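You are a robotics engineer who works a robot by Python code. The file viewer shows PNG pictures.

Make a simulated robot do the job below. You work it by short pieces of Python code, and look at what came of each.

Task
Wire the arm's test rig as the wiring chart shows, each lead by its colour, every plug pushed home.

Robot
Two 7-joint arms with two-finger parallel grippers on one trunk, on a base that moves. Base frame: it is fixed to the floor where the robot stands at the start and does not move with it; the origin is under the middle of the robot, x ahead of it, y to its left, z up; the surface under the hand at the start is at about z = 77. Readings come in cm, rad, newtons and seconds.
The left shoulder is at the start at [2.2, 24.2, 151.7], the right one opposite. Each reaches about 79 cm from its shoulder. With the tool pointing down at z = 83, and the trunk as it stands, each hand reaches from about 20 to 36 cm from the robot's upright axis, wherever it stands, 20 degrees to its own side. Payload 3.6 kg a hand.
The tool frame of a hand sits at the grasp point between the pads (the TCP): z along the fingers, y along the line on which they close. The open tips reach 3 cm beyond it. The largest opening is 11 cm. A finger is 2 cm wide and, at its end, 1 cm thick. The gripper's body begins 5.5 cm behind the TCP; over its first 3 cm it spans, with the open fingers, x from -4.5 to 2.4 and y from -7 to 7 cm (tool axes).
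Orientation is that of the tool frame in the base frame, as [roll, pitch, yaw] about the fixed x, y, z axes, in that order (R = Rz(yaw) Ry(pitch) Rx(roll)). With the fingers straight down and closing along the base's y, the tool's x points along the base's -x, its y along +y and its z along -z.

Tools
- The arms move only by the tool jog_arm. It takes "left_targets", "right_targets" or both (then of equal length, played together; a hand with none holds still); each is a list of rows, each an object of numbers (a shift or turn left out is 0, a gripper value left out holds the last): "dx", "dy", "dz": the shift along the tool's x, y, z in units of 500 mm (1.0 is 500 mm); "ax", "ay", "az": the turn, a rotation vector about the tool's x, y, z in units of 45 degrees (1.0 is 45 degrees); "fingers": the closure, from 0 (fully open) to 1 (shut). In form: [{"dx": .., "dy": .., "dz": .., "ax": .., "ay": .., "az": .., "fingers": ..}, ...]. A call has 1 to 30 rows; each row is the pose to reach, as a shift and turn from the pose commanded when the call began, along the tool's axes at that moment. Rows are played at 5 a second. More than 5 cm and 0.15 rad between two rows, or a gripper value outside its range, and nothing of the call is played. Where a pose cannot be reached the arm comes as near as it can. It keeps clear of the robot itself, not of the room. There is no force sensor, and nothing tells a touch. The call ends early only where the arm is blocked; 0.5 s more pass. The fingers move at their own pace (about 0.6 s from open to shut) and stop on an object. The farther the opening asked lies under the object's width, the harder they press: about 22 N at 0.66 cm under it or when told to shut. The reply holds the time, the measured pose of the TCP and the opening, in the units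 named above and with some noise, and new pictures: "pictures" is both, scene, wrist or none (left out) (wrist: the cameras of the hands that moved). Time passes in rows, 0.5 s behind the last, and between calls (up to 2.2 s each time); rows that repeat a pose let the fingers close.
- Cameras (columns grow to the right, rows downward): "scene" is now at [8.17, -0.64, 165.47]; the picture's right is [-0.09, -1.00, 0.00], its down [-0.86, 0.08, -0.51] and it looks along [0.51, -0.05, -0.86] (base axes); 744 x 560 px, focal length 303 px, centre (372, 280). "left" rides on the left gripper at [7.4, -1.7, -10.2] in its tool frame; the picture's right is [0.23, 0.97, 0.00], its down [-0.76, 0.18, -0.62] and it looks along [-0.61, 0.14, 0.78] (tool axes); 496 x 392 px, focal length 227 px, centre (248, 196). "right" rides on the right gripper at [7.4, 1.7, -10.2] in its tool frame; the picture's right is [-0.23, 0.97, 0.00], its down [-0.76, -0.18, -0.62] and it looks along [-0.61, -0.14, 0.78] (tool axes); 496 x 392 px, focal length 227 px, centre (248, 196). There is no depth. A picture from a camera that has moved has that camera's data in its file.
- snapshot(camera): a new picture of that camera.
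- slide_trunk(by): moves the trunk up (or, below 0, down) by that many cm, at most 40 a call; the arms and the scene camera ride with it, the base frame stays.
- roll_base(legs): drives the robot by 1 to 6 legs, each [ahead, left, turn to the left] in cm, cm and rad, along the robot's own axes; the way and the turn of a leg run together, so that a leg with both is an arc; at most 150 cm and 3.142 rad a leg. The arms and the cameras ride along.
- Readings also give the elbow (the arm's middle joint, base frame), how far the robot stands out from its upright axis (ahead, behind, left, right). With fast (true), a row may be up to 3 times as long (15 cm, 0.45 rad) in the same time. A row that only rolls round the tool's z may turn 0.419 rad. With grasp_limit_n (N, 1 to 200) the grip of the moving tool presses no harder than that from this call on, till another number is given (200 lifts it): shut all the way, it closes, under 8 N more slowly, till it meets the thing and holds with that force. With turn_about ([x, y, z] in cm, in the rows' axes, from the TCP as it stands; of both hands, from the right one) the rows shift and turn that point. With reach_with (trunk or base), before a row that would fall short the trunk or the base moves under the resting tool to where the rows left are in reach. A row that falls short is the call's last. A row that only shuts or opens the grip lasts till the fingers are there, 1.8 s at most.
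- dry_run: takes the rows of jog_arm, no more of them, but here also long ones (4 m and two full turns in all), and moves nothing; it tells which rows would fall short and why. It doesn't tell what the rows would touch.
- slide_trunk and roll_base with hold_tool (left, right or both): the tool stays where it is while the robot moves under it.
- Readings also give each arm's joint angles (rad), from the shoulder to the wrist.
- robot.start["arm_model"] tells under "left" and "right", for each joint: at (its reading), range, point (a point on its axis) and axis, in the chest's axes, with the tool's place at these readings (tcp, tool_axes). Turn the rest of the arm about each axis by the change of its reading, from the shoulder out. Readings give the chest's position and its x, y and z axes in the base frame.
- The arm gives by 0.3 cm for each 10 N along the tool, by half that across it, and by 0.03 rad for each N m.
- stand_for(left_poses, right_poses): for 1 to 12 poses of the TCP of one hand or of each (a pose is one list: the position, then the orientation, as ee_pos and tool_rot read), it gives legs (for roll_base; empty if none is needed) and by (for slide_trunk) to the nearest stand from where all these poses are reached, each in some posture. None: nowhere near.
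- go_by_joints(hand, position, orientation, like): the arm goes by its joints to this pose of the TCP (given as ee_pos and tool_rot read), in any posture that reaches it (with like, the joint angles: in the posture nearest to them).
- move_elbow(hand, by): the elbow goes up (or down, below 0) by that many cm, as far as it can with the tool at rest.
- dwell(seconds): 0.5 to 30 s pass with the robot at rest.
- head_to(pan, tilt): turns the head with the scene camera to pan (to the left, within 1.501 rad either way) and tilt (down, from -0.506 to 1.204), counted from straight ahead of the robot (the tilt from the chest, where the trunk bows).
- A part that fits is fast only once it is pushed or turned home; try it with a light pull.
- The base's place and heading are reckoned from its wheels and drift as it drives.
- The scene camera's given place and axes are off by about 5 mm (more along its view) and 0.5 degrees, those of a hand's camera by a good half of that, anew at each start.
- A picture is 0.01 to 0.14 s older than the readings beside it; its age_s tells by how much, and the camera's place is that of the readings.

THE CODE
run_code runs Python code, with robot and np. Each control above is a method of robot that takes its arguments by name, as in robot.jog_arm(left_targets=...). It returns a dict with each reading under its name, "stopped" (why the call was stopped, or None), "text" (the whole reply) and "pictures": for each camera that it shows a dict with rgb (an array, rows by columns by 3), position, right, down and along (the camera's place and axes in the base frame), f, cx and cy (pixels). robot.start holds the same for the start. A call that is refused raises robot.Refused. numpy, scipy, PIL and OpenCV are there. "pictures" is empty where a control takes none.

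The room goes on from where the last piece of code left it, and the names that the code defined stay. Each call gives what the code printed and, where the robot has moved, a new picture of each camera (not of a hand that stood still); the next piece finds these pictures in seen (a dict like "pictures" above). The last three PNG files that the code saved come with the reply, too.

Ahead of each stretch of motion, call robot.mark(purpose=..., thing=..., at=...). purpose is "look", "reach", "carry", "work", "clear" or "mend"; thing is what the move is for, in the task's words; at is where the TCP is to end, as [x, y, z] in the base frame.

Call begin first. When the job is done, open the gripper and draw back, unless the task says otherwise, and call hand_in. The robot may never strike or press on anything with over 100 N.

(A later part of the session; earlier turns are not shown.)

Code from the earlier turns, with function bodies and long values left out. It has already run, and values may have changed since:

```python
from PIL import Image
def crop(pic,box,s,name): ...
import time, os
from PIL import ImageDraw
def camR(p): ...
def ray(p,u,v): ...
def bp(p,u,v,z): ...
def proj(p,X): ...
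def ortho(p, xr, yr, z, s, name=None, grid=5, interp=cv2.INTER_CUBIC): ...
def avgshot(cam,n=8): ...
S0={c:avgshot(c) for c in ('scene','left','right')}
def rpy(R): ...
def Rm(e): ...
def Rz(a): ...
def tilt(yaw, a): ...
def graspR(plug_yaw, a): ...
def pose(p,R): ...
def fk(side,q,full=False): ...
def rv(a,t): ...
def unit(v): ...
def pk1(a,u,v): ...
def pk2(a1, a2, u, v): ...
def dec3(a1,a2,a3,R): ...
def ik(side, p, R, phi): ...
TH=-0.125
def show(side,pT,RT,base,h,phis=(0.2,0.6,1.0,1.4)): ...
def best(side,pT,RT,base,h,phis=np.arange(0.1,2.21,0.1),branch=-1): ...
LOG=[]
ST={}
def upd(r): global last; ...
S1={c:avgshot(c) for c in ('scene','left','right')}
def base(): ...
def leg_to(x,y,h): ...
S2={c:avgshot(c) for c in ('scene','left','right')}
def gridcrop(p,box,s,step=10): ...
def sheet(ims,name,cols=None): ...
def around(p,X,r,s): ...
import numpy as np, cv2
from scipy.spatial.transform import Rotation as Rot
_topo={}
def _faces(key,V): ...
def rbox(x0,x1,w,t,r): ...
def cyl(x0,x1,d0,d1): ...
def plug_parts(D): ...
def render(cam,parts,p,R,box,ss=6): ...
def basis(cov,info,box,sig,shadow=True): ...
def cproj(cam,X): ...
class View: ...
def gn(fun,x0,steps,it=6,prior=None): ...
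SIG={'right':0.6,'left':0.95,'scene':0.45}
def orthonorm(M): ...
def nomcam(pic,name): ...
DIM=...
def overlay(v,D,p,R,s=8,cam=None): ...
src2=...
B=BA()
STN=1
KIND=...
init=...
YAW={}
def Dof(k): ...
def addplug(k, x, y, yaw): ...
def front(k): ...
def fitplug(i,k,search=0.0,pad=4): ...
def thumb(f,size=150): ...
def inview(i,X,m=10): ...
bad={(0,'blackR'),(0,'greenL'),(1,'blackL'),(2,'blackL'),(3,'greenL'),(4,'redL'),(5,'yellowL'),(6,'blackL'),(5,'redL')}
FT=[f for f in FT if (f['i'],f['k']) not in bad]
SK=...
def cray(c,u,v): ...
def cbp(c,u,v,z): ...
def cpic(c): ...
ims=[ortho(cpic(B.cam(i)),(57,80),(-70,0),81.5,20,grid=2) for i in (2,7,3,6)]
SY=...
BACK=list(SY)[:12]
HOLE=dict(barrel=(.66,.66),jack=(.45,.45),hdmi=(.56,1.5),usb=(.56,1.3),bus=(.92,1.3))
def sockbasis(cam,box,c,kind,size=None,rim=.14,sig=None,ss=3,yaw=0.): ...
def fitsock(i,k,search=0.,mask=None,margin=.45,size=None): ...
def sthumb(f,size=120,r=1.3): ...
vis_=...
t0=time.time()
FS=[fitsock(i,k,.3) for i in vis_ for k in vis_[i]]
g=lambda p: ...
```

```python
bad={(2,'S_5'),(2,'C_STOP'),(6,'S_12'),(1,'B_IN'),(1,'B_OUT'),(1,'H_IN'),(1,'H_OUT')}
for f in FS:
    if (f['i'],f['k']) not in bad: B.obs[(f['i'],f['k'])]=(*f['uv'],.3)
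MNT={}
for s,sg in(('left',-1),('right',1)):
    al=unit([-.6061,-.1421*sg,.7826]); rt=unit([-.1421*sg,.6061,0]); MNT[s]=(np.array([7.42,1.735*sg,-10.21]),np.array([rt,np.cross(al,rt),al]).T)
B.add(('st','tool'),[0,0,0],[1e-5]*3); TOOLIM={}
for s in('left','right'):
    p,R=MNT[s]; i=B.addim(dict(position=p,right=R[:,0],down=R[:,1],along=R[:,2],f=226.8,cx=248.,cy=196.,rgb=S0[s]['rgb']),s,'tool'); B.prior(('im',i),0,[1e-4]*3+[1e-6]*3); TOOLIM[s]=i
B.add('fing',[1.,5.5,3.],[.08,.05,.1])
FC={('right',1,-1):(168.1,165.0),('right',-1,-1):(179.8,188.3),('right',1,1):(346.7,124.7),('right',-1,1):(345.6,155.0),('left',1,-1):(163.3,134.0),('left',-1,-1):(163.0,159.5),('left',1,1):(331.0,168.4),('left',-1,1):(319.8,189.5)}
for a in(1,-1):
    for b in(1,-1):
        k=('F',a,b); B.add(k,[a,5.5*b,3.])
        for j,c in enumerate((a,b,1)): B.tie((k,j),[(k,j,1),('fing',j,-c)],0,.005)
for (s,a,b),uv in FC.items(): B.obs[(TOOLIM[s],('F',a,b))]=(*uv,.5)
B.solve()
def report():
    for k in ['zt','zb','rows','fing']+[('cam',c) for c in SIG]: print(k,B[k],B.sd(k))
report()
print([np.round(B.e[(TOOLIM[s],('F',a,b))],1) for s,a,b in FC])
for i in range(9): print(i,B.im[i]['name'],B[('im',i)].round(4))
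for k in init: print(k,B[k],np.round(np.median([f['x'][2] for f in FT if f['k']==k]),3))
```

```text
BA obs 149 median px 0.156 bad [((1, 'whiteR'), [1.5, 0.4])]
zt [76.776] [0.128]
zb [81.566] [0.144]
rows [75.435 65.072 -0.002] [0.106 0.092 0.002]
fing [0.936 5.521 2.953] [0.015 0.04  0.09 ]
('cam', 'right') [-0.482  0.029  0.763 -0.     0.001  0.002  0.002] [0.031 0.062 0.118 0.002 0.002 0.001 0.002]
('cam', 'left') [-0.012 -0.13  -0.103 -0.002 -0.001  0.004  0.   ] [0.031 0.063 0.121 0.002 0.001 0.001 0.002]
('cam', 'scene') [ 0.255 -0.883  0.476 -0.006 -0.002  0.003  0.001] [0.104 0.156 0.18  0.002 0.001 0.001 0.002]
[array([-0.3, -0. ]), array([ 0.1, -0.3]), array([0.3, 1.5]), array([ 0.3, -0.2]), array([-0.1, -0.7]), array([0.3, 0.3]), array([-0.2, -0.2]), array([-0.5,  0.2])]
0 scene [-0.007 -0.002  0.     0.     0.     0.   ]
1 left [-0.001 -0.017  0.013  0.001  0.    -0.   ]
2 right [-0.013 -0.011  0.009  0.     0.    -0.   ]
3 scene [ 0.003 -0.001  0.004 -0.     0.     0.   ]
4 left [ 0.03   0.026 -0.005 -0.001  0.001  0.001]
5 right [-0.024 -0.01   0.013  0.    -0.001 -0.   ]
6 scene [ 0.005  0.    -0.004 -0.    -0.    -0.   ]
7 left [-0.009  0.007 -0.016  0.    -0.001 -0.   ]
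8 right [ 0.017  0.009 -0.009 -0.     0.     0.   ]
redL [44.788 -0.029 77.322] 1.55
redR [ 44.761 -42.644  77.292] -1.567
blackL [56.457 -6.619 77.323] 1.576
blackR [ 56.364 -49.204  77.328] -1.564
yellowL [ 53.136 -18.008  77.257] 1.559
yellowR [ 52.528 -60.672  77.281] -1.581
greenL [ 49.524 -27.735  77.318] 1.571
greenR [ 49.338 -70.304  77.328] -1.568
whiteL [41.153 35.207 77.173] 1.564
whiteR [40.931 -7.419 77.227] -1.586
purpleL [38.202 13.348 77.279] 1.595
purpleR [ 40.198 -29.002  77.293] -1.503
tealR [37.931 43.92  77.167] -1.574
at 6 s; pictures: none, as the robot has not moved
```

```python
src3=r'''
from scipy.spatial.transform import RotationSpline, Slerp
from scipy.interpolate import CubicSpline, PchipInterpolator
def o2w(p,R=None):
    st=B[('st',STN)]; Q=Rz(st[2]); w=Q@np.asarray(p,float)+[st[0],st[1],0]; return w if R is None else (w,Q@R)
def w2o(p,R=None):
    st=B[('st',STN)]; Q=Rz(st[2]); o=Q.T@(np.asarray(p,float)-[st[0],st[1],0]); return o if R is None else (o,Q.T@R)
def tool_of(c,side):
    R=c['R']@MNT[side][1].T; return c['p']-R@MNT[side][0],R
def tool(side):
    return o2w(*tool_of(nomcam(robot.snapshot(camera=side)['pictures'][side],side),side))
def readtool(side): return o2w(ST[side+'_ee_pos'],Rm(ST[side+'_tool_rot']))
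def wbase(): b=base(); return np.r_[o2w([b[0],b[1],0])[:2],b[2]+B[('st',STN)][2]]
def ang(A,Bm): return Rot.from_matrix(A.T@Bm).magnitude()
def curve(W,n=240,blend=.35):
    # polyline through poses with rounded corners, by its time-like length
    P=np.array([w[0] for w in W]); Rs=Rot.from_matrix([w[1] for w in W])
    seg=np.array([max(np.linalg.norm(P[i+1]-P[i])/4.,ang(W[i][1],W[i+1][1])/.125,1e-3) for i in range(len(W)-1)]); T=np.r_[0,np.cumsum(seg)]
    t=np.linspace(0,T[-1],n); sl=Slerp(T,Rs); p=np.stack([np.interp(t,T,P[:,j]) for j in range(3)],1); R=sl(t).as_matrix()
    for i in range(1,len(W)-1):
        b=blend*min(seg[i-1],seg[i])*1.3; m=np.abs(t-T[i])<b
        if not m.any(): continue
        pa=np.array([[np.interp(x,T,P[:,j]) for j in range(3)] for x in (T[i]-b,T[i],T[i]+b)]); ra=(Rs[i].inv()*sl([T[i]-b,T[i],T[i]+b])).as_rotvec()
        u=((t[m]-T[i]+b)/(2*b))[:,None]; Bz=np.hstack([(1-u)**2,2*u*(1-u),u**2]); p[m]=Bz@pa; R[m]=(Rs[i]*Rot.from_rotvec(Bz@ra)).as_matrix()
    return p,R
def timed(W,v=4.,w=.125,n=None):
    p,R=curve(W); Rr=Rot.from_matrix(R); d=np.maximum(np.linalg.norm(np.diff(p,axis=0),axis=1)/v,(Rr[:-1].inv()*Rr[1:]).magnitude()/w)+1e-9
    S=np.r_[0,np.cumsum(d)]; tot=S[-1]; need=int(np.ceil(tot+(2.2 if tot>3 else 1 if tot>1 else 0))); n=max(n or 0,need,1)
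    if n==1: s=np.array([tot])
    else:
        k=np.arange(n)+.5; vel=np.minimum(1,np.minimum(k/2.,(n-k)/2.4)) if n>=tot+2.2 else np.ones(n); s=np.cumsum(vel); s*=tot/s[-1]
    u=np.interp(s,S,np.arange(len(S))); pp=np.stack([np.interp(u,np.arange(len(S)),p[:,j]) for j in range(3)],1)
    return list(zip(pp,Slerp(np.arange(len(S)),Rr)(np.minimum(u,len(S)-1)).as_matrix()))
def torows(c,poses,gaps):
    rows=[]
    for (p,R),g in zip(poses,gaps):
        d=c[1].T@(p-c[0])/50; a=Rot.from_matrix(c[1].T@R).as_rotvec()/(np.pi/4)
        r=dict(zip(('dx','dy','dz','ax','ay','az'),map(float,np.r_[d,a])))
        if g is not None: r['fingers']=float(np.clip(1-g/11.,0,1))
        rows.append(r)
    return rows
CMD={}
def mkplan(v=4.,w=.125,start=None,**K):
    # K: left=[poses], right=[poses], gl/gr: gap, dl/dr: rows of delay
    out={}
    for s in('left','right'):
        if K.get(s) is not None:
            c=(start or {}).get(s) or tool(s); out[s]=dict(c=c,W=[c]+list(K[s]),dl=K.get('d'+s[0],0),g=K.get('g'+s[0]),el=K.get('e'+s[0],0))
    n=max(len(timed(o['W'],v,w))+o['dl']+o['el'] for o in out.values())
    for s,o in out.items():
        o['poses']=[o['c']]*o['dl']+timed(o['W'],v,w,n-o['dl']-o['el']); o['poses']+=[o['poses'][-1]]*o['el']
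        g=o['g']; o['gaps']=[None]*n
        if g is not None:
            k0=0
            if isinstance(g,tuple): g,k0=g
            o['gaps']=[None]*k0+[g]*(n-k0)
    return out
def dry(pl):
    n=len(next(iter(pl.values()))['poses']); ix=np.unique(np.round(np.linspace(0,n-1,min(n,30))).astype(int))
    r=robot.dry_run(**{s+'_targets':torows(o['c'],[o['poses'][i] for i in ix],[None]*len(ix)) for s,o in pl.items()}); print(n,'rows:',r['text']); return r
def play(pl,quiet=False,**kw):
    n=len(next(iter(pl.values()))['poses']); m=-(-n//30); cuts=np.round(np.linspace(0,n,m+1)).astype(int); c={s:o['c'] for s,o in pl.items()}
    for a,b in zip(cuts[:-1],cuts[1:]):
        r=upd(robot.jog_arm(**{s+'_targets':torows(c[s],o['poses'][a:b],o['gaps'][a:b]) for s,o in pl.items()},**kw))
        c={s:o['poses'][b-1] for s,o in pl.items()}
        if r.get('stopped'): print(r['text']); break
    CMD.update(c)
    if not quiet:
        for s in pl:
            p,R=tool(s); print(s,'at',p.round(2),'err',(p-c[s][0]).round(2),Rot.from_matrix(R@c[s][1].T).as_rotvec().round(3),'read-cam',(readtool(s)[0]-p).round(2),'gap',ST[s+'_finger_gap'],'q',np.round(ST[s+'_joint angles'],2),'elb',o2w(ST[s+'_elbow']).round(0))
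    return r
def mark(purpose,thing,p): robot.mark(purpose=purpose,thing=thing,at=[round(float(v),1) for v in w2o(p)])
def chest():
    return o2w(ST['chest position'],orthonorm(np.array(ST['chest axes']).T))
def ikw(side,p,R,phis=np.arange(0.1,2.21,0.1),ch=None):
    c,C=ch or chest(); out=[]
    for phi in phis:
        for q,E,m in ik(side,C.T@(p-c),C.T@R,phi):
            if q[5]<0 and m>0: out.append((phi,m,q,C@E+c))
    return out
def span(side,p,R,mm=.2,ch=None):
    o=[v for v in ikw(side,p,R,ch=ch) if v[1]>mm]; return '%.1f-%.1f'%(o[0][0],o[-1][0]) if o else '-'
UP=np.array([0,0,1.]); ALPHA=np.pi/4
def grasp_pose(k,clear=.13,back=1.8,al=None):
    al=al or ALPHA; D=Dof(k); a=Rz(YAW[k])[:,0]; R=graspR(YAW[k],al); corner=front(k)-a*back; corner[2]=B['zt'][0]+clear
    return corner-R@[-1.,0,3.],R
'''
open('mot.py','w').write(src3); exec(src3)
for k in init: YAW[k]=float(np.median([f['x'][2] for f in FT if f['k']==k]))
print(wbase(),chest()[0]); print(tool('left'),tool('right'),sep='\n')
gR=grasp_pose('redR'); gL=grasp_pose('redL')
preR=(gR[0]+5*UP,gR[1]); waitL=(gL[0]+[0,3,9],graspR(YAW['redL'],np.radians(15)))
pl=mkplan(left=[waitL],right=[preR],gl=3.4,gr=3.4)
for s in pl: print(s,[span(s,*q) for q in pl[s]['poses']])
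dry(pl)
pl2=mkplan(right=[preR,gR]); dry(pl2)
```

```text
[ 12.869 -21.403  -0.007] [ 15.409 -21.487 129.72 ]
(array([ 47.423, -16.466,  99.885]), array([[-1.   ,  0.007,  0.001],
       [ 0.007,  1.   ,  0.001],
       [-0.001,  0.001, -1.   ]]))
(array([ 46.552, -51.596,  89.819]), array([[-1.   ,  0.002, -0.031],
       [ 0.002,  1.   , -0.   ],
       [ 0.031, -0.   , -1.   ]]))
left ['0.9-2.2', '0.9-2.2', '0.9-2.2', '0.9-2.2', '1.0-2.2', '1.0-2.2', '1.0-2.2', '1.0-2.2', '1.0-2.1', '1.0-2.1', '0.9-2.1', '0.9-2.1', '0.9-2.1', '0.8-2.1', '0.8-2.0', '0.8-2.0']
right ['0.5-2.0', '0.6-2.0', '0.7-2.1', '0.8-2.1', '0.8-2.1', '0.9-2.1', '1.0-2.1', '1.1-2.1', '1.2-2.1', '1.2-2.1', '1.3-2.1', '1.3-2.1', '1.4-2.1', '1.4-2.0', '1.5-2.0', '1.5-2.0']
16 rows: right hand would fall short: row 2, 3, 4, 5, 6, 7, 8, 9, 10, 11, 12, 13, 14, 15, 16 (row 2: the arm would meet the robot's body; short by 0.9 cm and 0.122 rad; the last pose is in reach with the trunk moved by 5.0 cm; with reach_with the robot looks for a place from which the rows are in reach)
17 rows: right hand would fall short: row 2, 3, 4, 5, 6, 7, 8, 9, 10, 11, 12, 13, 14, 15, 16, 17 (row 2: the arm would meet the robot's body; short by 0.9 cm and 0.122 rad; another posture of the arm reaches the last pose; with reach_with the robot looks for a place from which the rows are in reach)
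at 6 s; pictures: scene
```

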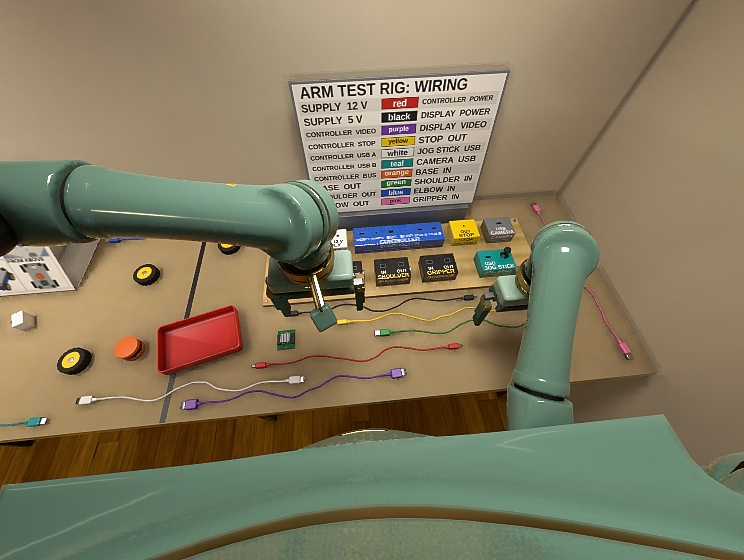

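```python
preL=(gL[0]+5*UP,gL[1])
pl=mkplan(left=[preL,gL],gl=3.4); print([span('left',*q) for q in pl['left']['poses']]); dry(pl)
def fkw(side,q,full=False):
    c,C=chest(); r=fk(side,q,True); return (C@r[0]+c,C@r[1],r[2]@C.T+c) if full else (C@r[0]+c,C@r[1])
def jpath(side,q1,q0=None):
    q0=np.array(ST[side+'_joint angles']) if q0 is None else q0
    for t in np.linspace(0,1,9):
        p,R,J=fkw(side,q0+(q1-q0)*t,True); print(round(t,2),'tcp',p.round(1),'tip',(p+3*R[:,2]).round(1),'wr',J[5].round(0),'elb',J[3].round(0))
for phi,m,q,E in ikw('right',*preR): print(round(phi,1),round(m,2),q.round(2),E.round(0))
qR=[v for v in ikw('right',*preR) if abs(v[0]-1.6)<.01][0][2]; jpath('right',qR)
```

```text
['0.9-2.2', '1.0-2.2', '1.0-2.2', '1.0-2.2', '1.1-2.2', '1.1-2.2', '1.2-2.2', '1.2-2.2', '1.3-2.2', '1.3-2.2', '1.3-2.1', '1.4-2.1', '1.4-2.1', '1.4-2.1', '1.5-2.0', '1.4-2.0', '0.1-2.0', '0.1-2.0']
18 rows: every row is in reach
1.3 0.01 [ 0.87  0.34 -1.69  1.62  1.97 -2.85  1.13] [ 39. -54. 108.]
1.4 0.17 [ 0.94  0.33 -1.78  1.62  1.92 -2.69  1.04] [ 40. -53. 110.]
1.5 0.31 [ 1.02  0.31 -1.88  1.62  1.89 -2.55  0.98] [ 41. -53. 111.]
1.6 0.43 [ 1.08  0.29 -1.97  1.62  1.88 -2.43  0.94] [ 43. -52. 113.]
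1.7 0.51 [ 1.15  0.26 -2.06  1.62  1.88 -2.32  0.9 ] [ 44. -51. 114.]
1.8 0.42 [ 1.21  0.22 -2.15  1.62  1.88 -2.21  0.87] [ 45. -50. 115.]
1.9 0.34 [ 1.27  0.18 -2.23  1.62  1.89 -2.1   0.84] [ 46. -49. 117.]
2.0 0.26 [ 1.32  0.14 -2.31  1.62  1.9  -1.99  0.8 ] [ 46. -48. 118.]
2.1 0.18 [ 1.37  0.09 -2.39  1.62  1.92 -1.89  0.77] [ 47. -47. 119.]
2.2 0.1 [ 1.42  0.04 -2.46  1.62  1.94 -1.79  0.74] [ 47. -45. 121.]
0.0 tcp [ 46.4 -51.5  89.9] tip [ 46.3 -51.5  86.9] wr [ 47. -51. 109.] elb [ 21. -43.  99.]
0.12 tcp [ 52.7 -43.1  93.5] tip [ 52.9 -42.9  90.5] wr [ 51. -44. 112.] elb [ 25. -44.  99.]
0.25 tcp [ 55.1 -35.   96.3] tip [ 55.5 -34.7  93.3] wr [ 52. -37. 115.] elb [ 29. -45. 100.]
0.38 tcp [ 54.5 -28.4  97.3] tip [ 54.9 -28.1  94.4] wr [ 52. -30. 116.] elb [ 32. -45. 102.]
0.5 tcp [ 52.1 -24.4  96.3] tip [ 52.4 -24.3  93.3] wr [ 50. -25. 115.] elb [ 35. -46. 104.]
0.62 tcp [ 49.1 -23.7  93.5] tip [ 49.4 -24.   90.5] wr [ 48. -21. 112.] elb [ 37. -48. 106.]
0.75 tcp [ 46.7 -26.4  89.9] tip [ 46.9 -27.3  87. ] wr [ 46. -21. 108.] elb [ 39. -49. 108.]
0.88 tcp [ 45.2 -32.2  86.6] tip [ 45.3 -33.7  84. ] wr [ 45. -23. 103.] elb [ 41. -50. 110.]
1.0 tcp [ 44.8 -40.5  84.8] tip [ 44.8 -42.7  82.6] wr [ 45. -27.  98.] elb [ 43. -52. 113.]
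at 6 s; pictures: scene
```

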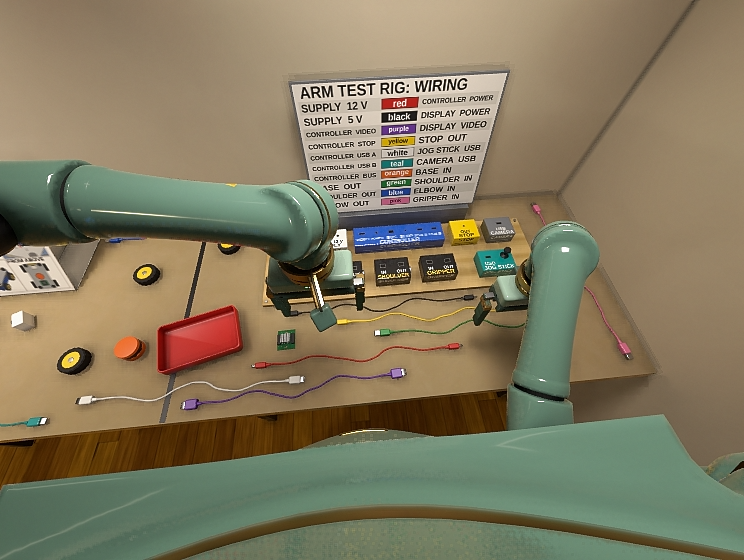

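```python
def shot(cam,tag='',n=8): return B.addim(avgshot(cam,n),cam,STN,tag)
PF={}
def seeplug(i,k,search=.5,sig=.25):
    f=fitplug(i,k,search); B.obs[(i,k)]=(*f['uv'],sig); PF[(i,k)]=f; print(i,k,'fit-pred',(f['x'][:2]-B[k][:2]).round(2),'yaw',f['x'][2].round(3),'e',f['e'].round(1)); return f
mark('reach','red lead, left plug',gL[0])
play(mkplan(left=[preL],gl=3.4))
i=shot('left','pre redL'); fs=[seeplug(i,k) for k in init if inview(i,B[k],20)]
sheet([thumb(f,400) for f in fs],'a.png',4)
```

```text
left at [44.65 -2.29 84.78] err [-0.09 -0.15  0.04] [ 0.     0.004 -0.005] read-cam [0.1  0.22 0.06] gap 3.35 q [ 1.2   0.26 -2.13  1.65  1.88 -2.24  0.88] elb [ 45.   8. 115.]
11 redL fit-pred [-0.19 -0.11] yaw 1.574 e 3.8
11 blackL fit-pred [-0.57  0.19] yaw 1.392 e 10.1
11 whiteR fit-pred [-0.28 -0.06] yaw -1.49 e 4.7
11 purpleL fit-pred [-0.18 -0.05] yaw 1.634 e 5.7
at 10 s; pictures: scene, left, a.png
```

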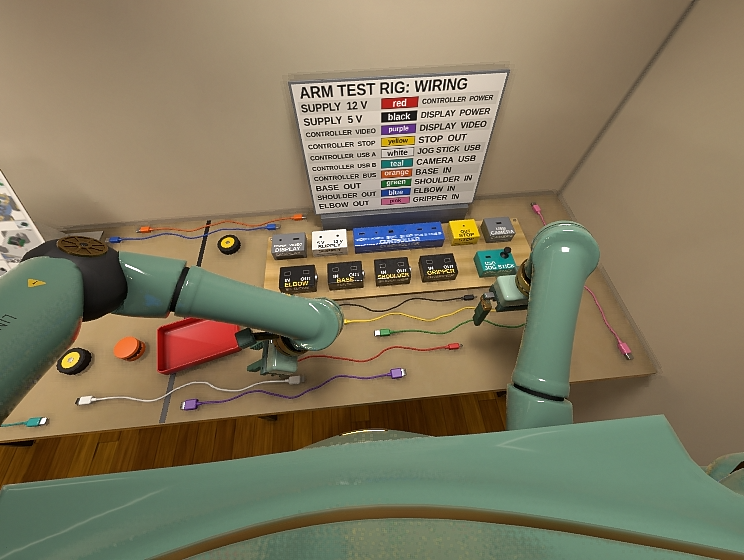

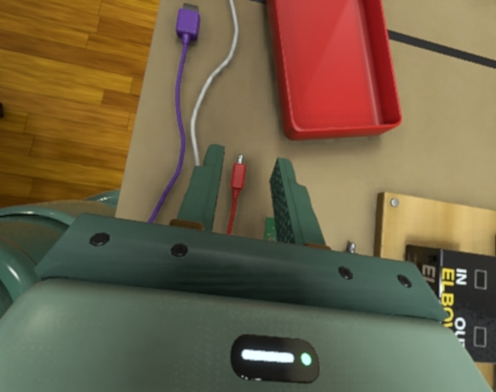

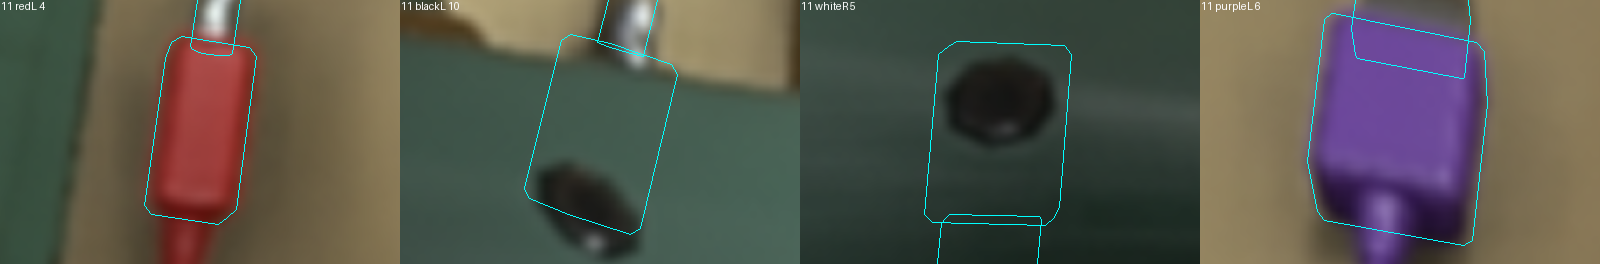

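```python
for k in('blackL','whiteR'): B.obs.pop((i,k))
n=robot.snapshot(camera='right')['pictures']['right']; print(S2['right']['position'],n['position'],S2['right']['along'],n['along'])
for L_ in LOG[2:]: print(L_['right_ee_pos'],L_['right_tool_rot'],L_['right_joint angles'],L_['chest position'])
n=robot.snapshot(camera='scene')['pictures']['scene']; print(S2['scene']['position'],n['position'])
BODY={'left':[(0,392),(0,315),(38,275),(36,268),(76,210),(400,258),(446,316),(496,385),(496,392)],'right':[(0,392),(38,335),(80,262),(420,198),(470,250),(496,275),(496,392)]}
def gmask(i,gap=None,grow=2):
    c=B.im[i]; s=c['name']; H,W=c['rgb'].shape[:2]; m=np.zeros((H,W),np.uint8)
    if s=='scene': return m==0
    cv2.fillPoly(m,[np.array(BODY[s],np.int32)],1); tc=B.cam(TOOLIM[s]); g=(c['rd'][s+'_finger_gap'] if gap is None else gap)/2
    for sg in(1,-1):
        for V in([[x,sg*(g+y),z] for x in(-1,1) for y,z in((0,3),(.9,3),(1.25,.5),(0,.5))],[[x,sg*(g+y),z] for x in(-1.1,1.1) for y,z in((0,.5),(1.9,.3),(2.3,-5),(0,-5))],[[x,sg*(g+y),z] for x in(-1.2,1.6) for y in(-.1,2.4) for z in(-3.6,-5.5)]):
            cv2.fillConvexPoly(m,cv2.convexHull(np.round(cproj(tc,np.array(V,float))-.5).astype(np.int32)),1)
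    return cv2.dilate(m,np.ones((2*grow+1,)*2,np.uint8))==0
def clearview(i,X,r=3,m=None):
    if not inview(i,X,r+4): return False
    m=gmask(i) if m is None else m; u,v=cproj(B.cam(i),X).astype(int); return m[v-r:v+r+1,u-r:u+r+1].all()
def seesocks(i,keys=None,search=.3,sig=.3,emax=16,show=True):
    m=gmask(i); fs=[]
    for k in (keys or SY):
        c=B.cam(i); r=int(1.0*c['f']/max((B[k]-c['p'])@c['R'][:,2],5))+1
        if not clearview(i,B[k],min(r,8),m): continue
        f=fitsock(i,k,search,m); f['ok']=f['e']<emax and f['co']<-15
        if f['ok']: B.obs[(i,k)]=(*f['uv'],sig)
        fs.append(f)
    return fs
j=shot('scene'); fs=seesocks(j)+seesocks(i,['E_IN','E_OUT'])
for k in('whiteL','purpleL','purpleR','redR','blackR','greenL','tealR'): f=fitplug(j,k); B.obs[(j,k)]=(*f['uv'],.3)
B.solve(); report(); print(B[('im',i)],B['redL'])
sheet([sthumb(f) for f in fs],'a.png',12)
im=B.im[i]['rgb'].copy(); m=gmask(i); im[~m]=im[~m]//2+np.array([60,0,60],np.uint8); crop(im,(0,100,496,330),2.5,'b.png')
```

```text
[ 32.93 -54.37 100.25] [ 32.93 -54.4  100.24] [ 0.559 -0.215 -0.801] [ 0.559 -0.215 -0.801]
[39.85, -56.77, 89.84] [-3.14, -0.032, 3.011] [0.108, -0.11, 0.269, 2.026, 1.162, -2.871, 0.974] [12.61, -23.24, 129.72]
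[39.86, -56.8, 89.82] [-3.14, -0.033, 3.011] [0.11, -0.113, 0.272, 2.026, 1.164, -2.876, 0.976] [12.63, -23.28, 129.67]
[ 21.12 -25.01 143.31] [ 21.14 -25.06 143.26]
BA obs 181 median px 0.155 bad [((1, 'whiteR'), [1.5, 0.4])]
zt [76.858] [0.105]
zb [81.633] [0.114]
rows [75.303 64.95  -0.001] [0.081 0.069 0.002]
fing [0.94  5.548 2.991] [0.015 0.036 0.063]
('cam', 'right') [-0.497  0.021  0.709 -0.     0.001  0.001  0.002] [0.03  0.051 0.101 0.002 0.001 0.001 0.001]
('cam', 'left') [-0.013 -0.132 -0.134 -0.001 -0.     0.002 -0.   ] [0.028 0.05  0.103 0.002 0.001 0.001 0.001]
('cam', 'scene') [ 0.343 -0.867  0.426 -0.006 -0.003  0.002  0.001] [0.091 0.141 0.154 0.002 0.001 0.001 0.002]
[ 0.019 -0.003  0.016 -0.     0.    -0.   ] [44.634 -0.107 77.407]
at 10 s; pictures: a.png, b.png
```

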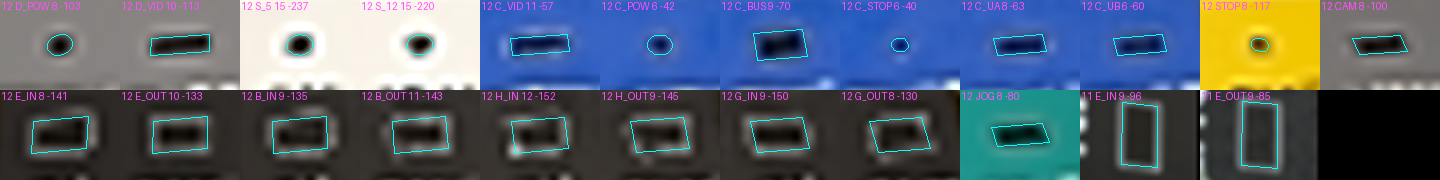

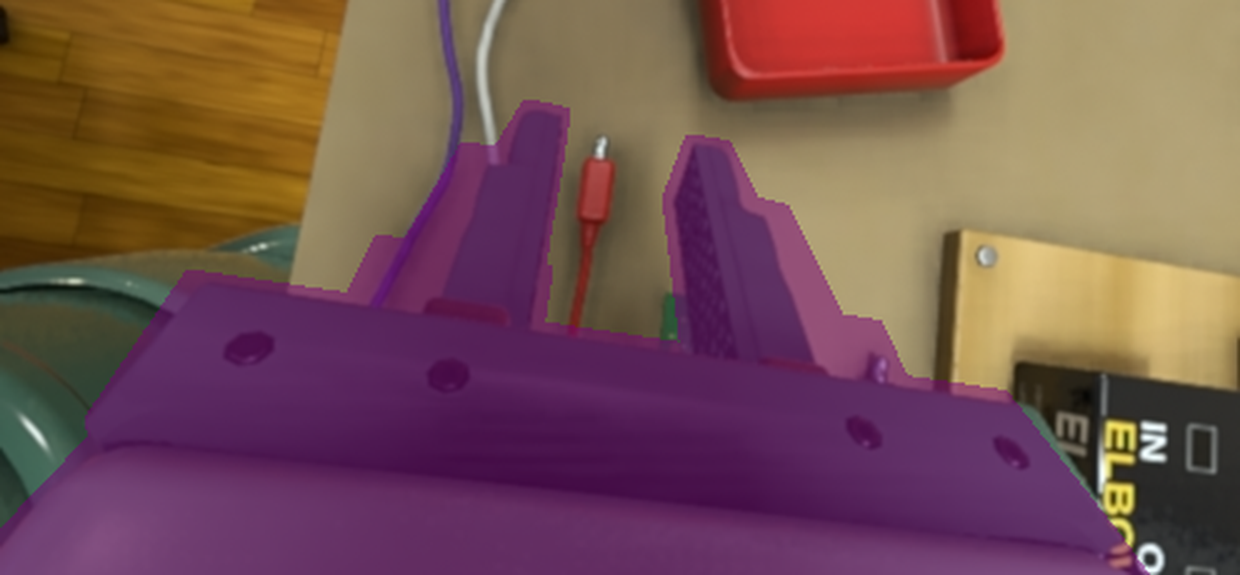

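```python
YAW['redL']=PF[(i,'redL')]['x'][2]; gL=grasp_pose('redL',clear=.15)
play(mkplan(left=[gL],v=2.5))
i=shot('left','at redL'); f=seeplug(i,'redL',.2); B.solve(); report(); print(B[('im',i)])
def fitdims(items,keys,D):
    # items: (view,pose,z fixed); fit shared dims
    n=len(keys)
    def fun(x):
        E=dict(D); E.update(dict(zip(keys,x[:n])))
        if E['round']: E['T']=E['W']; E['nt']=E['nw']
        out=[]
        for j,(v,c,yaw) in enumerate(items):
            y=x[n+3*j:n+3*j+3]; R=Rz(y[2]); out.append(v.res(E,np.array([y[0],y[1],B['zt'][0]+E['T']/2]),R))
        return np.concatenate(out)
    x0=np.r_[[D[k] for k in keys],np.concatenate([[c[0],c[1],yaw] for v,c,yaw in items])]
    x,e=gn(fun,x0,[.03]*n+[.02,.02,.02]*len(items),8); return dict(zip(keys,x[:n].round(3))),e
def items(keys):
    out=[]
    for i_,k in keys:
        f=fitplug(i_,k); out.append((f['v'],f['pose'][0],f['x'][2]))
    return out
print(fitdims(items([(i,'redL'),(11,'redL'),(8,'redR'),(8,'blackR')]),['L','W','nl','nw','r','rd'],dict(DIM['barrel'],r=.18,rd=.62)))
overlay(f['v'],f['D'],*f['pose'],s=12).save('a.png')
```

```text
left at [44.77 -2.09 79.78] err [ 0.13  0.13 -0.06] [-0.003  0.     0.004] read-cam [ 0.16  0.06 -0.09] gap 3.35 q [ 1.05  0.23 -2.08  1.44  1.72 -2.16  0.76] elb [ 43.   7. 111.]
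13 redL fit-pred [-0.04  0.03] yaw 1.575 e 4.8
BA obs 182 median px 0.156 bad [((1, 'whiteR'), [1.5, 0.4])]
zt [76.878] [0.102]
zb [81.65] [0.112]
rows [75.293 64.94  -0.   ] [0.08  0.067 0.002]
fing [0.941 5.551 2.981] [0.015 0.035 0.06 ]
('cam', 'right') [-0.498  0.03   0.69  -0.     0.001  0.001  0.002] [0.03  0.049 0.098 0.002 0.001 0.001 0.001]
('cam', 'left') [-0.012 -0.119 -0.152 -0.001 -0.     0.002 -0.   ] [0.028 0.047 0.1   0.002 0.001 0.001 0.001]
('cam', 'scene') [ 0.344 -0.873  0.405 -0.006 -0.003  0.002  0.001] [0.091 0.14  0.152 0.002 0.001 0.001 0.002]
[ 0.01   0.01   0.002 -0.     0.     0.   ]
({'L': np.float64(2.282), 'W': np.float64(1.051), 'nl': np.float64(0.896), 'nw': np.float64(0.5), 'r': np.float64(0.251), 'rd': np.float64(0.703)}, np.float64(4.891403771172171))
at 11 s; pictures: scene, left, a.png
```

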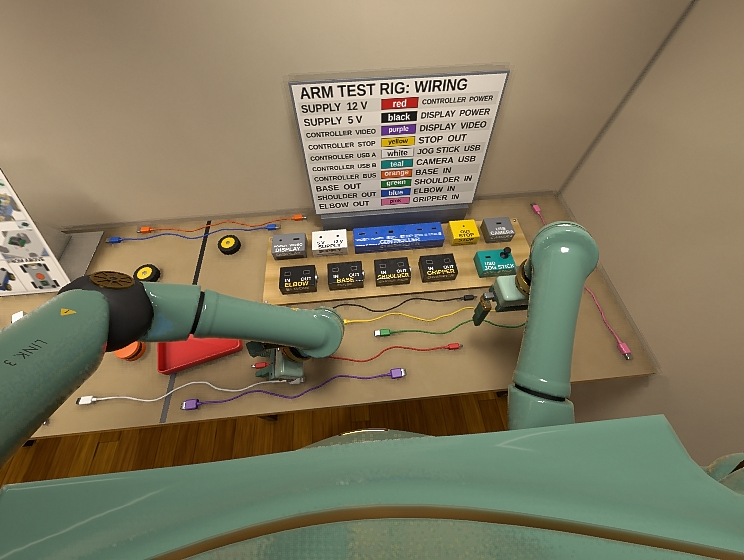

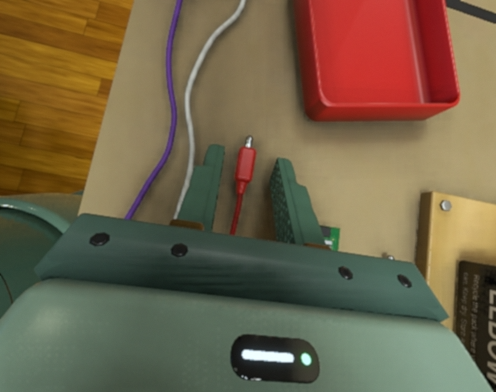

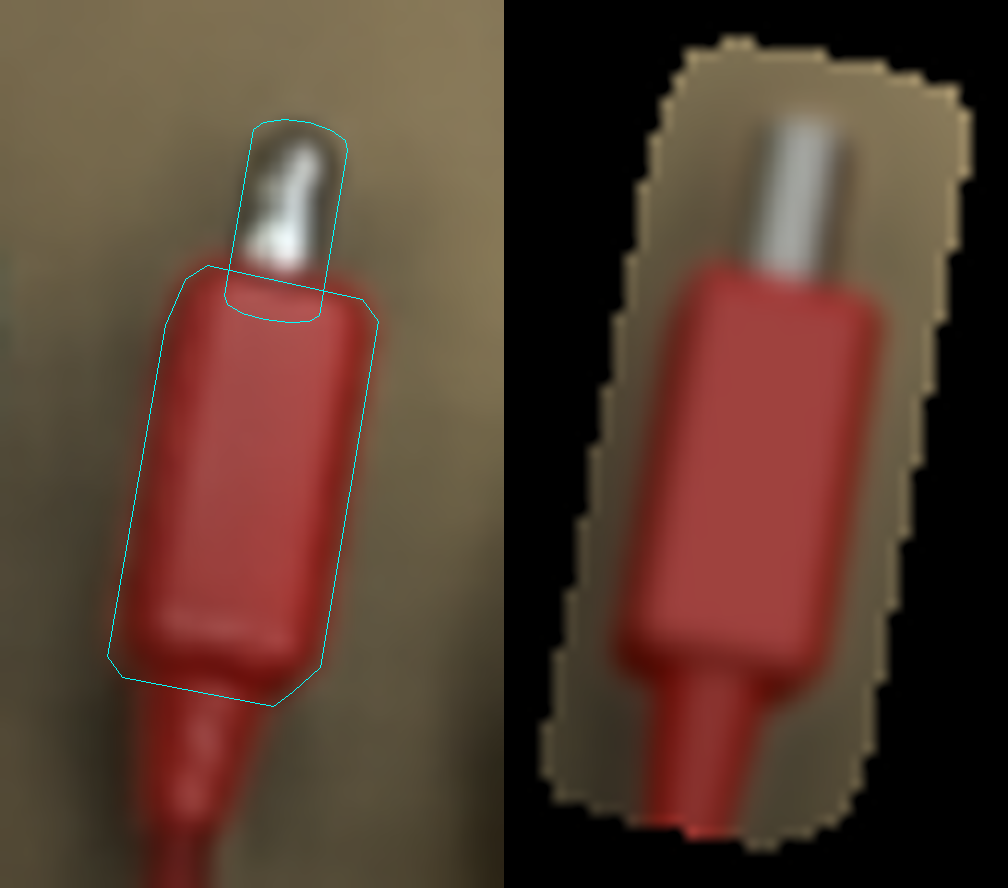

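```python
p,R=tool('left'); print(p, p-CMD['left'][0], Rot.from_matrix(R@CMD['left'][1].T).as_rotvec(), B.im[i]['p'], seen['left']['position'], robot.snapshot(camera='left')['pictures']['left']['position'])
print([l['time'] for l in LOG]); print(LOG[-1]['text'])
def truetool(i): 
    c=B.cam(i); t=B.cam(TOOLIM[c['name']]); R=c['R']@t['R'].T; return c['p']-R@t['p'],R
p,R=truetool(i); print('corner',p+R@[-1,0,3],'plug in tool',R.T@(front('redL')-p))
```

```text
[44.768 -2.093 79.778] [ 0.127  0.128 -0.058] [-0.003  0.     0.004] [42.21 -9.38 92.25] [42.21 -9.38 92.25] [42.21 -9.38 92.25]
[0.0, 3.2, 5.7, 9.6, 10.8]
time: 10.8
left_ee_pos: [44.32, -7.62, 79.69]
left_tool_rot: [3.141, -0.784, 1.451]
left_finger_gap: 3.35
left_joint angles: [1.052, 0.23, -2.079, 1.445, 1.719, -2.159, 0.761]
left_elbow: [43.14, 1.68, 111.37]
right_ee_pos: [39.86, -56.79, 89.81]
right_tool_rot: [-3.14, -0.033, 3.011]
right_finger_gap: 11.01
right_joint angles: [0.105, -0.105, 0.265, 2.023, 1.162, -2.864, 0.974]
right_elbow: [15.78, -45.65, 98.63]
left joints allow a turn about the tool's z of: [3.665, -2.269]
trunk travel left (down, up): [-41.0, 35.3]
robot x, y, heading: [10.1, -22.83, -0.132]
stands out: [40.3, 31.5, 36.2, 36.8]
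chest position: [12.63, -23.25, 129.67]
chest axes: [[0.9892, -0.1307, -0.0671], [0.131, 0.9914, 0.0], [0.0665, -0.0088, 0.9977]]
head pan, tilt: [-0.091, 1.031]
corner [44.771 -0.697 76.945] plug in tool [ 0.541 -0.146  3.852]
at 11 s; pictures: none, as the robot has not moved
```

```python
DIM['barrel'].update(L=2.25,W=1.07,T=1.07,nl=.92,nw=.52,nt=.52,r=.22,rd=.68)
def grip(side,gap,**kw):
    r=upd(robot.jog_arm(**{side+'_targets':[dict(fingers=float(np.clip(1-gap/11.,0,1)))]},**kw)); print(side,'gap',ST[side+'_finger_gap'],'t',ST['time']); return r
iat=i
grip('left',0)
i=shot('left','closed redL'); print(truetool(i)[0]-truetool(iat)[0])
sheet([gridcrop(B.im[k],(200,120,300,220),7) for k in(iat,i)],'a.png')
```

```text
left gap 1.11 t 11.7
[-0.103 -0.195 -0.056]
at 12 s; pictures: scene, left, a.png
```

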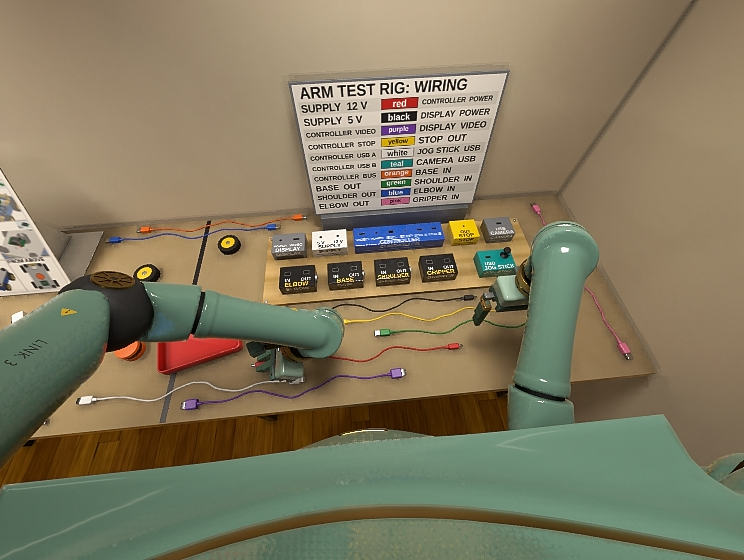

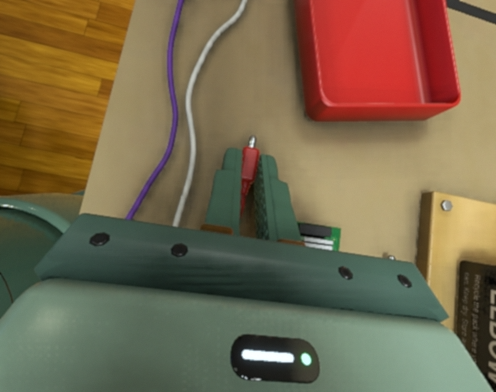

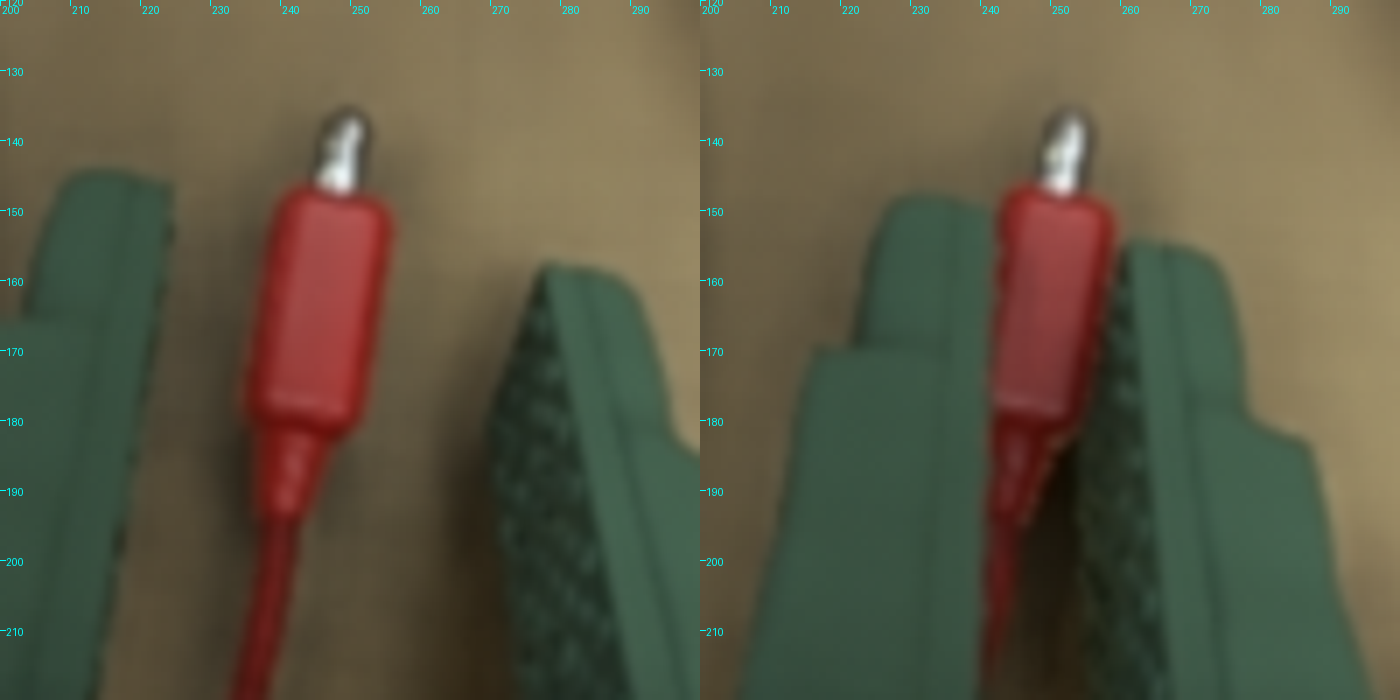

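```python
def shift(a,b,box):
    A=cv2.cvtColor(a[box[1]:box[3],box[0]:box[2]],cv2.COLOR_RGB2GRAY).astype(np.float32); Bb=cv2.cvtColor(b[box[1]:box[3],box[0]:box[2]],cv2.COLOR_RGB2GRAY).astype(np.float32)
    M=np.eye(2,3,dtype=np.float32); cc,M=cv2.findTransformECC(A,Bb,M,cv2.MOTION_TRANSLATION,(3,100,1e-6),None,3); return M[:,2].round(2),round(cc,3)
for box in[(295,95,335,135),(425,80,470,125),(410,182,460,222),(150,20,240,110),(60,100,130,180)]:
    u,v=(box[0]+box[2])/2,(box[1]+box[3])/2; X=cbp(B.cam(iat),u,v,77.5)
    print(shift(B.im[iat]['rgb'],B.im[i]['rgb'],box),'by poses',cproj(B.cam(i),X)-[u,v])
for l in LOG[-2:]: print(l['left_ee_pos'],l['left_tool_rot'],l['left_joint angles'])
for k in(iat,i): print(B.im[k]['p'],Rot.from_matrix(B.im[k]['R']).as_rotvec().round(4),w2o(tool_of(B.im[k],'left')[0]*0+o2w(tool_of(B.im[k],'left')[0])))
print(seen['left']['position'],seen['left']['age_s'])
```

```text
(array([ 0.99, -0.02], dtype=float32), 0.998) by poses [ 1.748 -2.561]
(array([0.71, 0.05], dtype=float32), 0.999) by poses [ 1.374 -2.485]
(array([ 0.87, -0.07], dtype=float32), 0.997) by poses [ 1.791 -2.644]
(array([1.13, 0.03], dtype=float32), 0.989) by poses [ 1.725 -2.577]
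(array([0.96, 0.5 ], dtype=float32), 0.961) by poses [ 1.909 -2.643]
[44.32, -7.62, 79.69] [3.141, -0.784, 1.451] [1.052, 0.23, -2.079, 1.445, 1.719, -2.159, 0.761]
[44.17, -7.7, 79.81] [3.142, -0.786, 1.452] [1.052, 0.229, -2.079, 1.445, 1.721, -2.161, 0.764]
[42.21 -9.38 92.25] [-3.03  -0.083 -0.242] [44.157 -7.658 79.778]
[42.08 -9.58 92.19] [-3.029 -0.08  -0.243] [44.043 -7.85  79.721]
[42.08 -9.58 92.19] 0.033
at 12 s; pictures: none, as the robot has not moved
```

```python
SP,SR=0.065,0.0011
def fuse(c,rd):
    s=c['name']
    if s=='scene' or c['st']=='tool' or 'p0' in c: return
    R=Rm(rd[s+'_tool_rot']); p=np.array(rd[s+'_ee_pos'])+R@MNT[s][0]; R=R@MNT[s][1]
    c['p0'],c['R0']=c['p'],c['R']; c['p']=(c['p']+p)/2; c['R']=orthonorm(c['R']+R)
for c in B.im:
    if c['i']<9: c['rd']=LOG[c['i']//3]
    if c['st']!='tool': fuse(c,c['rd']); B.prior(('im',c['i']),0,([SP]*3+[SR]*3) if c['name']!='scene' else [.1]*3+[.0015]*3)
def shot(cam,tag='',n=8):
    i=B.addim(avgshot(cam,n),cam,STN,tag); fuse(B.im[i],ST)
    if cam=='scene': B.prior(('im',i),0,[.1]*3+[.0015]*3)
    return i
def tool(side):
    c=nomcam(robot.snapshot(camera=side)['pictures'][side],side); c['st']=STN; fuse(c,ST); return o2w(*tool_of(c,side))
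src4=r'''
def box8(x,y,z):
    V=np.array([[a,b,c] for a in x for b in y for c in z],float)
    if 'box' not in _topo: _faces('box',np.array([[a,b,c] for a in(0,1) for b in(0,1) for c in(0,1)],float))
    return V,_topo['box']
def render2(cam,layers,box,ss=6):
    x0,y0,x1,y1=box; w,h=x1-x0,y1-y0; ids=np.zeros((h*ss,w*ss),np.uint8); info=[(-1,None)]
    for g,(V,(F,N)),p,R in layers:
        cl=R.T@(cam['p']-p); uv=np.round(((cproj(cam,V@R.T+p)-[x0,y0])*ss-.5)*16).astype(np.int32)
        for f,n in zip(F,N):
            if n@(cl-V[f[0]])>0: cv2.fillConvexPoly(ids,uv[f],len(info),8,4); info.append((g,n))
    pix=(np.arange(h*ss)[:,None]//ss*w+np.arange(w*ss)[None]//ss)
    return np.bincount((pix*len(info)+ids).ravel(),minlength=w*h*len(info)).reshape(h*w,-1)/ss**2,info
class HView(View):
    """plug held in the fingers, all in the tool frame of its own camera"""
    def __init__(s,i,D,p,R,pad=3,gap=None,nose=True):
        side=B.im[i]['name']; cam=B.cam(TOOLIM[side]); cam['rgb']=B.im[i]['rgb']; View.__init__(s,cam,D,p,R,pad,shadow=False)
        g=(gap or D['W'])/2; fx,_,fz=B['fing']; s.near=np.sign(cam['p'][1]); s.nose=nose
        s.F={sg:box8((-fx,fx),sorted((sg*g,sg*(g+1.))),(-3,fz)) for sg in(1,-1)}
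    def res(s,D,p,R,extra=0,img=False,cam=None):
        cam=s.cam; P=plug_parts(D); I3=np.eye(3); z=np.zeros(3); cl=R.T@(cam['p']-p)
        order=sorted(range(4),key=lambda i:-max(P[i][0][:,0].min()-cl[0],cl[0]-P[i][0][:,0].max(),0))
        L=[(3,s.F[-s.near],z,I3)]+[(max(i-1,0),P[i],p,R) for i in order]+[(4,s.F[s.near],z,I3)]
        cov,info=render2(cam,L,s.box); b=s.box; w,h=b[2]-b[0],b[3]-b[1]; Wt=np.zeros((len(info),36)); Wt[0,0]=1
        for k,(g,n) in enumerate(info):
            if g>=0: Wt[k,1+7*g]=1; Wt[k,2+7*g:8+7*g]=np.r_[np.maximum(n,0),np.maximum(-n,0)]**2*.7
        Bs=(cov@Wt).reshape(h,w,-1).astype(np.float32); yy,xx=np.mgrid[-1:1:h*1j,-1:1:w*1j].astype(np.float32); bg=Bs[...,0]
        Bs=np.concatenate([Bs,np.stack([bg*xx,bg*yy,bg*yy*yy,Bs[...,8]*yy,Bs[...,8]*xx,Bs[...,15]*yy,Bs[...,22]*yy],-1)],-1)
        Bs=cv2.GaussianBlur(Bs,(0,0),np.sqrt(cam['sig']**2+s.pre**2+extra**2)); I=cv2.GaussianBlur(s.I,(0,0),extra) if extra else s.I
        A=Bs[s.m].astype(float)*s.w[:,None]; y=I[s.m]*s.w[:,None]; c=np.linalg.solve(A.T@A+.02*np.eye(A.shape[1]),A.T@y)
        return (I,Bs@c) if img else (A@c-y).ravel()
def fithand(i,D,p0,R0,free=(0,1,5),gap=None):
    # x: shift along plug x,y,z ; turn about plug x,y,z
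    def P_(y):
        x=np.zeros(6); x[list(free)]=y; return p0+R0@x[:3],R0@Rot.from_rotvec(x[3:]).as_matrix()
    st=np.array([.02,.02,.1,.05,.05,.015])[list(free)]; y=np.zeros(len(free))
    v=HView(i,D,p0,R0,4,gap); y,e=gn(lambda y:v.res(D,*P_(y),1.),y,st,4)
    v=HView(i,D,*P_(y),3,gap); v.reweight(D,*P_(y)); y,e=gn(lambda y:v.res(D,*P_(y)),y,st,6)
    return dict(y=y,e=e,v=v,pose=P_(y),D=D)
def truetool(i):
    c=B.cam(i); t=B.cam(TOOLIM[c['name']]); R=c['R']@t['R'].T; return c['p']-R@t['p'],R
def rel(A,Bq): return A[1].T@(Bq[0]-A[0]),A[1].T@Bq[1]
def comp(A,Bq): return A[0]+A[1]@Bq[0],A[1]@Bq[1]
def inv(A): return -A[1].T@A[0],A[1].T
def squared(p,R):
    # the pads centre and square the plug
    y=np.array([0,np.sign(R[1,1]),0.]); x=unit(R[:,0]*[1,0,1]); return p*[1,0,1],np.array([x,y,np.cross(x,y)]).T
def slerp(A,Bm,t): return Slerp([0,1],Rot.from_matrix([A,Bm]))([t]).as_matrix()[0]
'''
open('hand.py','w').write(src4); exec(src4)
def retie():
    for k in YAW:
        if ('z',k) in B.pri: B.tie(('z',k),[(k,2,1),('zt',0,-1)],Dof(k)['T']/2,.02)
DIM['barrel'].update(W=1.1,T=1.1,r=.26); retie()
for ii in(11,iat): f=seeplug(ii,'redL',0)
B.solve(); report()
YAW['redL']=f['x'][2]
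H0=squared(*rel(truetool(iat),(front('redL'),Rz(YAW['redL'])))); print(H0)
icl=i; h=fithand(i,Dof('redL'),*H0); print(h['y'],h['e']); h5=fithand(i,Dof('redL'),*H0,free=(0,1,2,4,5)); print(h5['y'],h5['e'])
overlay(h['v'],h['D'],*h['pose'],s=10).save('a.png')
RI=tilt(0,ALPHA)
c=tool('left'); carryL=(c[0]+[3,-3,7.5],slerp(c[1],RI,.55))
pl=mkplan(left=[(c[0]+[0,-.2,2.5],c[1]),carryL]); print([span('left',*q) for q in pl['left']['poses']]); dry(pl)
waitR=(gR[0]+[1,-6,9],graspR(YAW['redR'],np.radians(15)))
qR=[v for v in ikw('right',*waitR) if abs(v[0]-1.5)<.01][0][2]; jpath('right',qR)
```

```text
11 redL fit-pred [0.05 0.1 ] yaw 1.578 e 3.6
13 redL fit-pred [0.07 0.02] yaw 1.576 e 4.3
BA obs 182 median px 0.148 bad [((1, 'whiteR'), [1.4, 0.4])]
zt [76.857] [0.122]
zb [81.621] [0.132]
rows [75.353 64.994 -0.002] [0.095 0.08  0.002]
fing [0.937 5.543 2.976] [0.015 0.038 0.071]
('cam', 'right') [-0.503  0.015  0.716 -0.001  0.002  0.001  0.001] [0.034 0.058 0.107 0.002 0.002 0.001 0.002]
('cam', 'left') [ 0.004 -0.131 -0.115 -0.001 -0.002  0.003 -0.001] [0.03  0.056 0.11  0.002 0.001 0.001 0.002]
('cam', 'scene') [ 0.276 -0.882  0.43  -0.006 -0.003  0.003  0.001] [0.128 0.173 0.18  0.002 0.002 0.001 0.002]
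(array([ 0.56 , -0.   ,  3.856]), array([[ 0.708,  0.   ,  0.706],
       [ 0.   , -1.   ,  0.   ],
       [ 0.706,  0.   , -0.708]]))
[ 0.071 -0.042 -0.007] 4.862217326836377
[ 0.287 -0.153 -0.847  0.173 -0.022] 4.607317977369161
['0.1-2.0', '1.3-2.0', '0.1-2.0', '0.1-2.0', '0.1-2.0', '0.1-2.0', '0.1-2.0', '0.1-2.0', '0.1-2.0', '0.1-2.0', '0.1-2.0', '0.1-2.0']
12 rows: every row is in reach
0.0 tcp [ 46.4 -51.5  89.8] tip [ 46.3 -51.5  86.8] wr [ 47. -51. 109.] elb [ 21. -43.  99.]
0.12 tcp [ 52.8 -47.3  94.3] tip [ 53.2 -47.3  91.3] wr [ 50. -47. 113.] elb [ 25. -46.  99.]
0.25 tcp [ 56.3 -42.6  97.7] tip [ 57.  -42.6  94.8] wr [ 51. -43. 116.] elb [ 28. -49. 100.]
0.38 tcp [ 57.3 -38.6  99.4] tip [ 58.2 -38.5  96.6] wr [ 51. -39. 117.] elb [ 31. -52. 102.]
0.5 tcp [ 56.6 -36.   99.1] tip [ 57.6 -36.   96.3] wr [ 50. -36. 117.] elb [ 33. -55. 104.]
0.62 tcp [ 54.8 -35.5  97.2] tip [ 55.7 -35.5  94.4] wr [ 49. -35. 115.] elb [ 34. -58. 107.]
0.75 tcp [ 52.4 -37.3  94.4] tip [ 53.1 -37.5  91.5] wr [ 48. -36. 113.] elb [ 35. -61. 110.]
0.88 tcp [ 49.4 -41.1  91.3] tip [ 49.8 -41.7  88.4] wr [ 47. -38. 110.] elb [ 36. -64. 113.]
1.0 tcp [ 45.8 -46.5  88.8] tip [ 45.8 -47.3  85.9] wr [ 46. -42. 107.] elb [ 35. -67. 116.]
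at 12 s; pictures: scene, a.png
```

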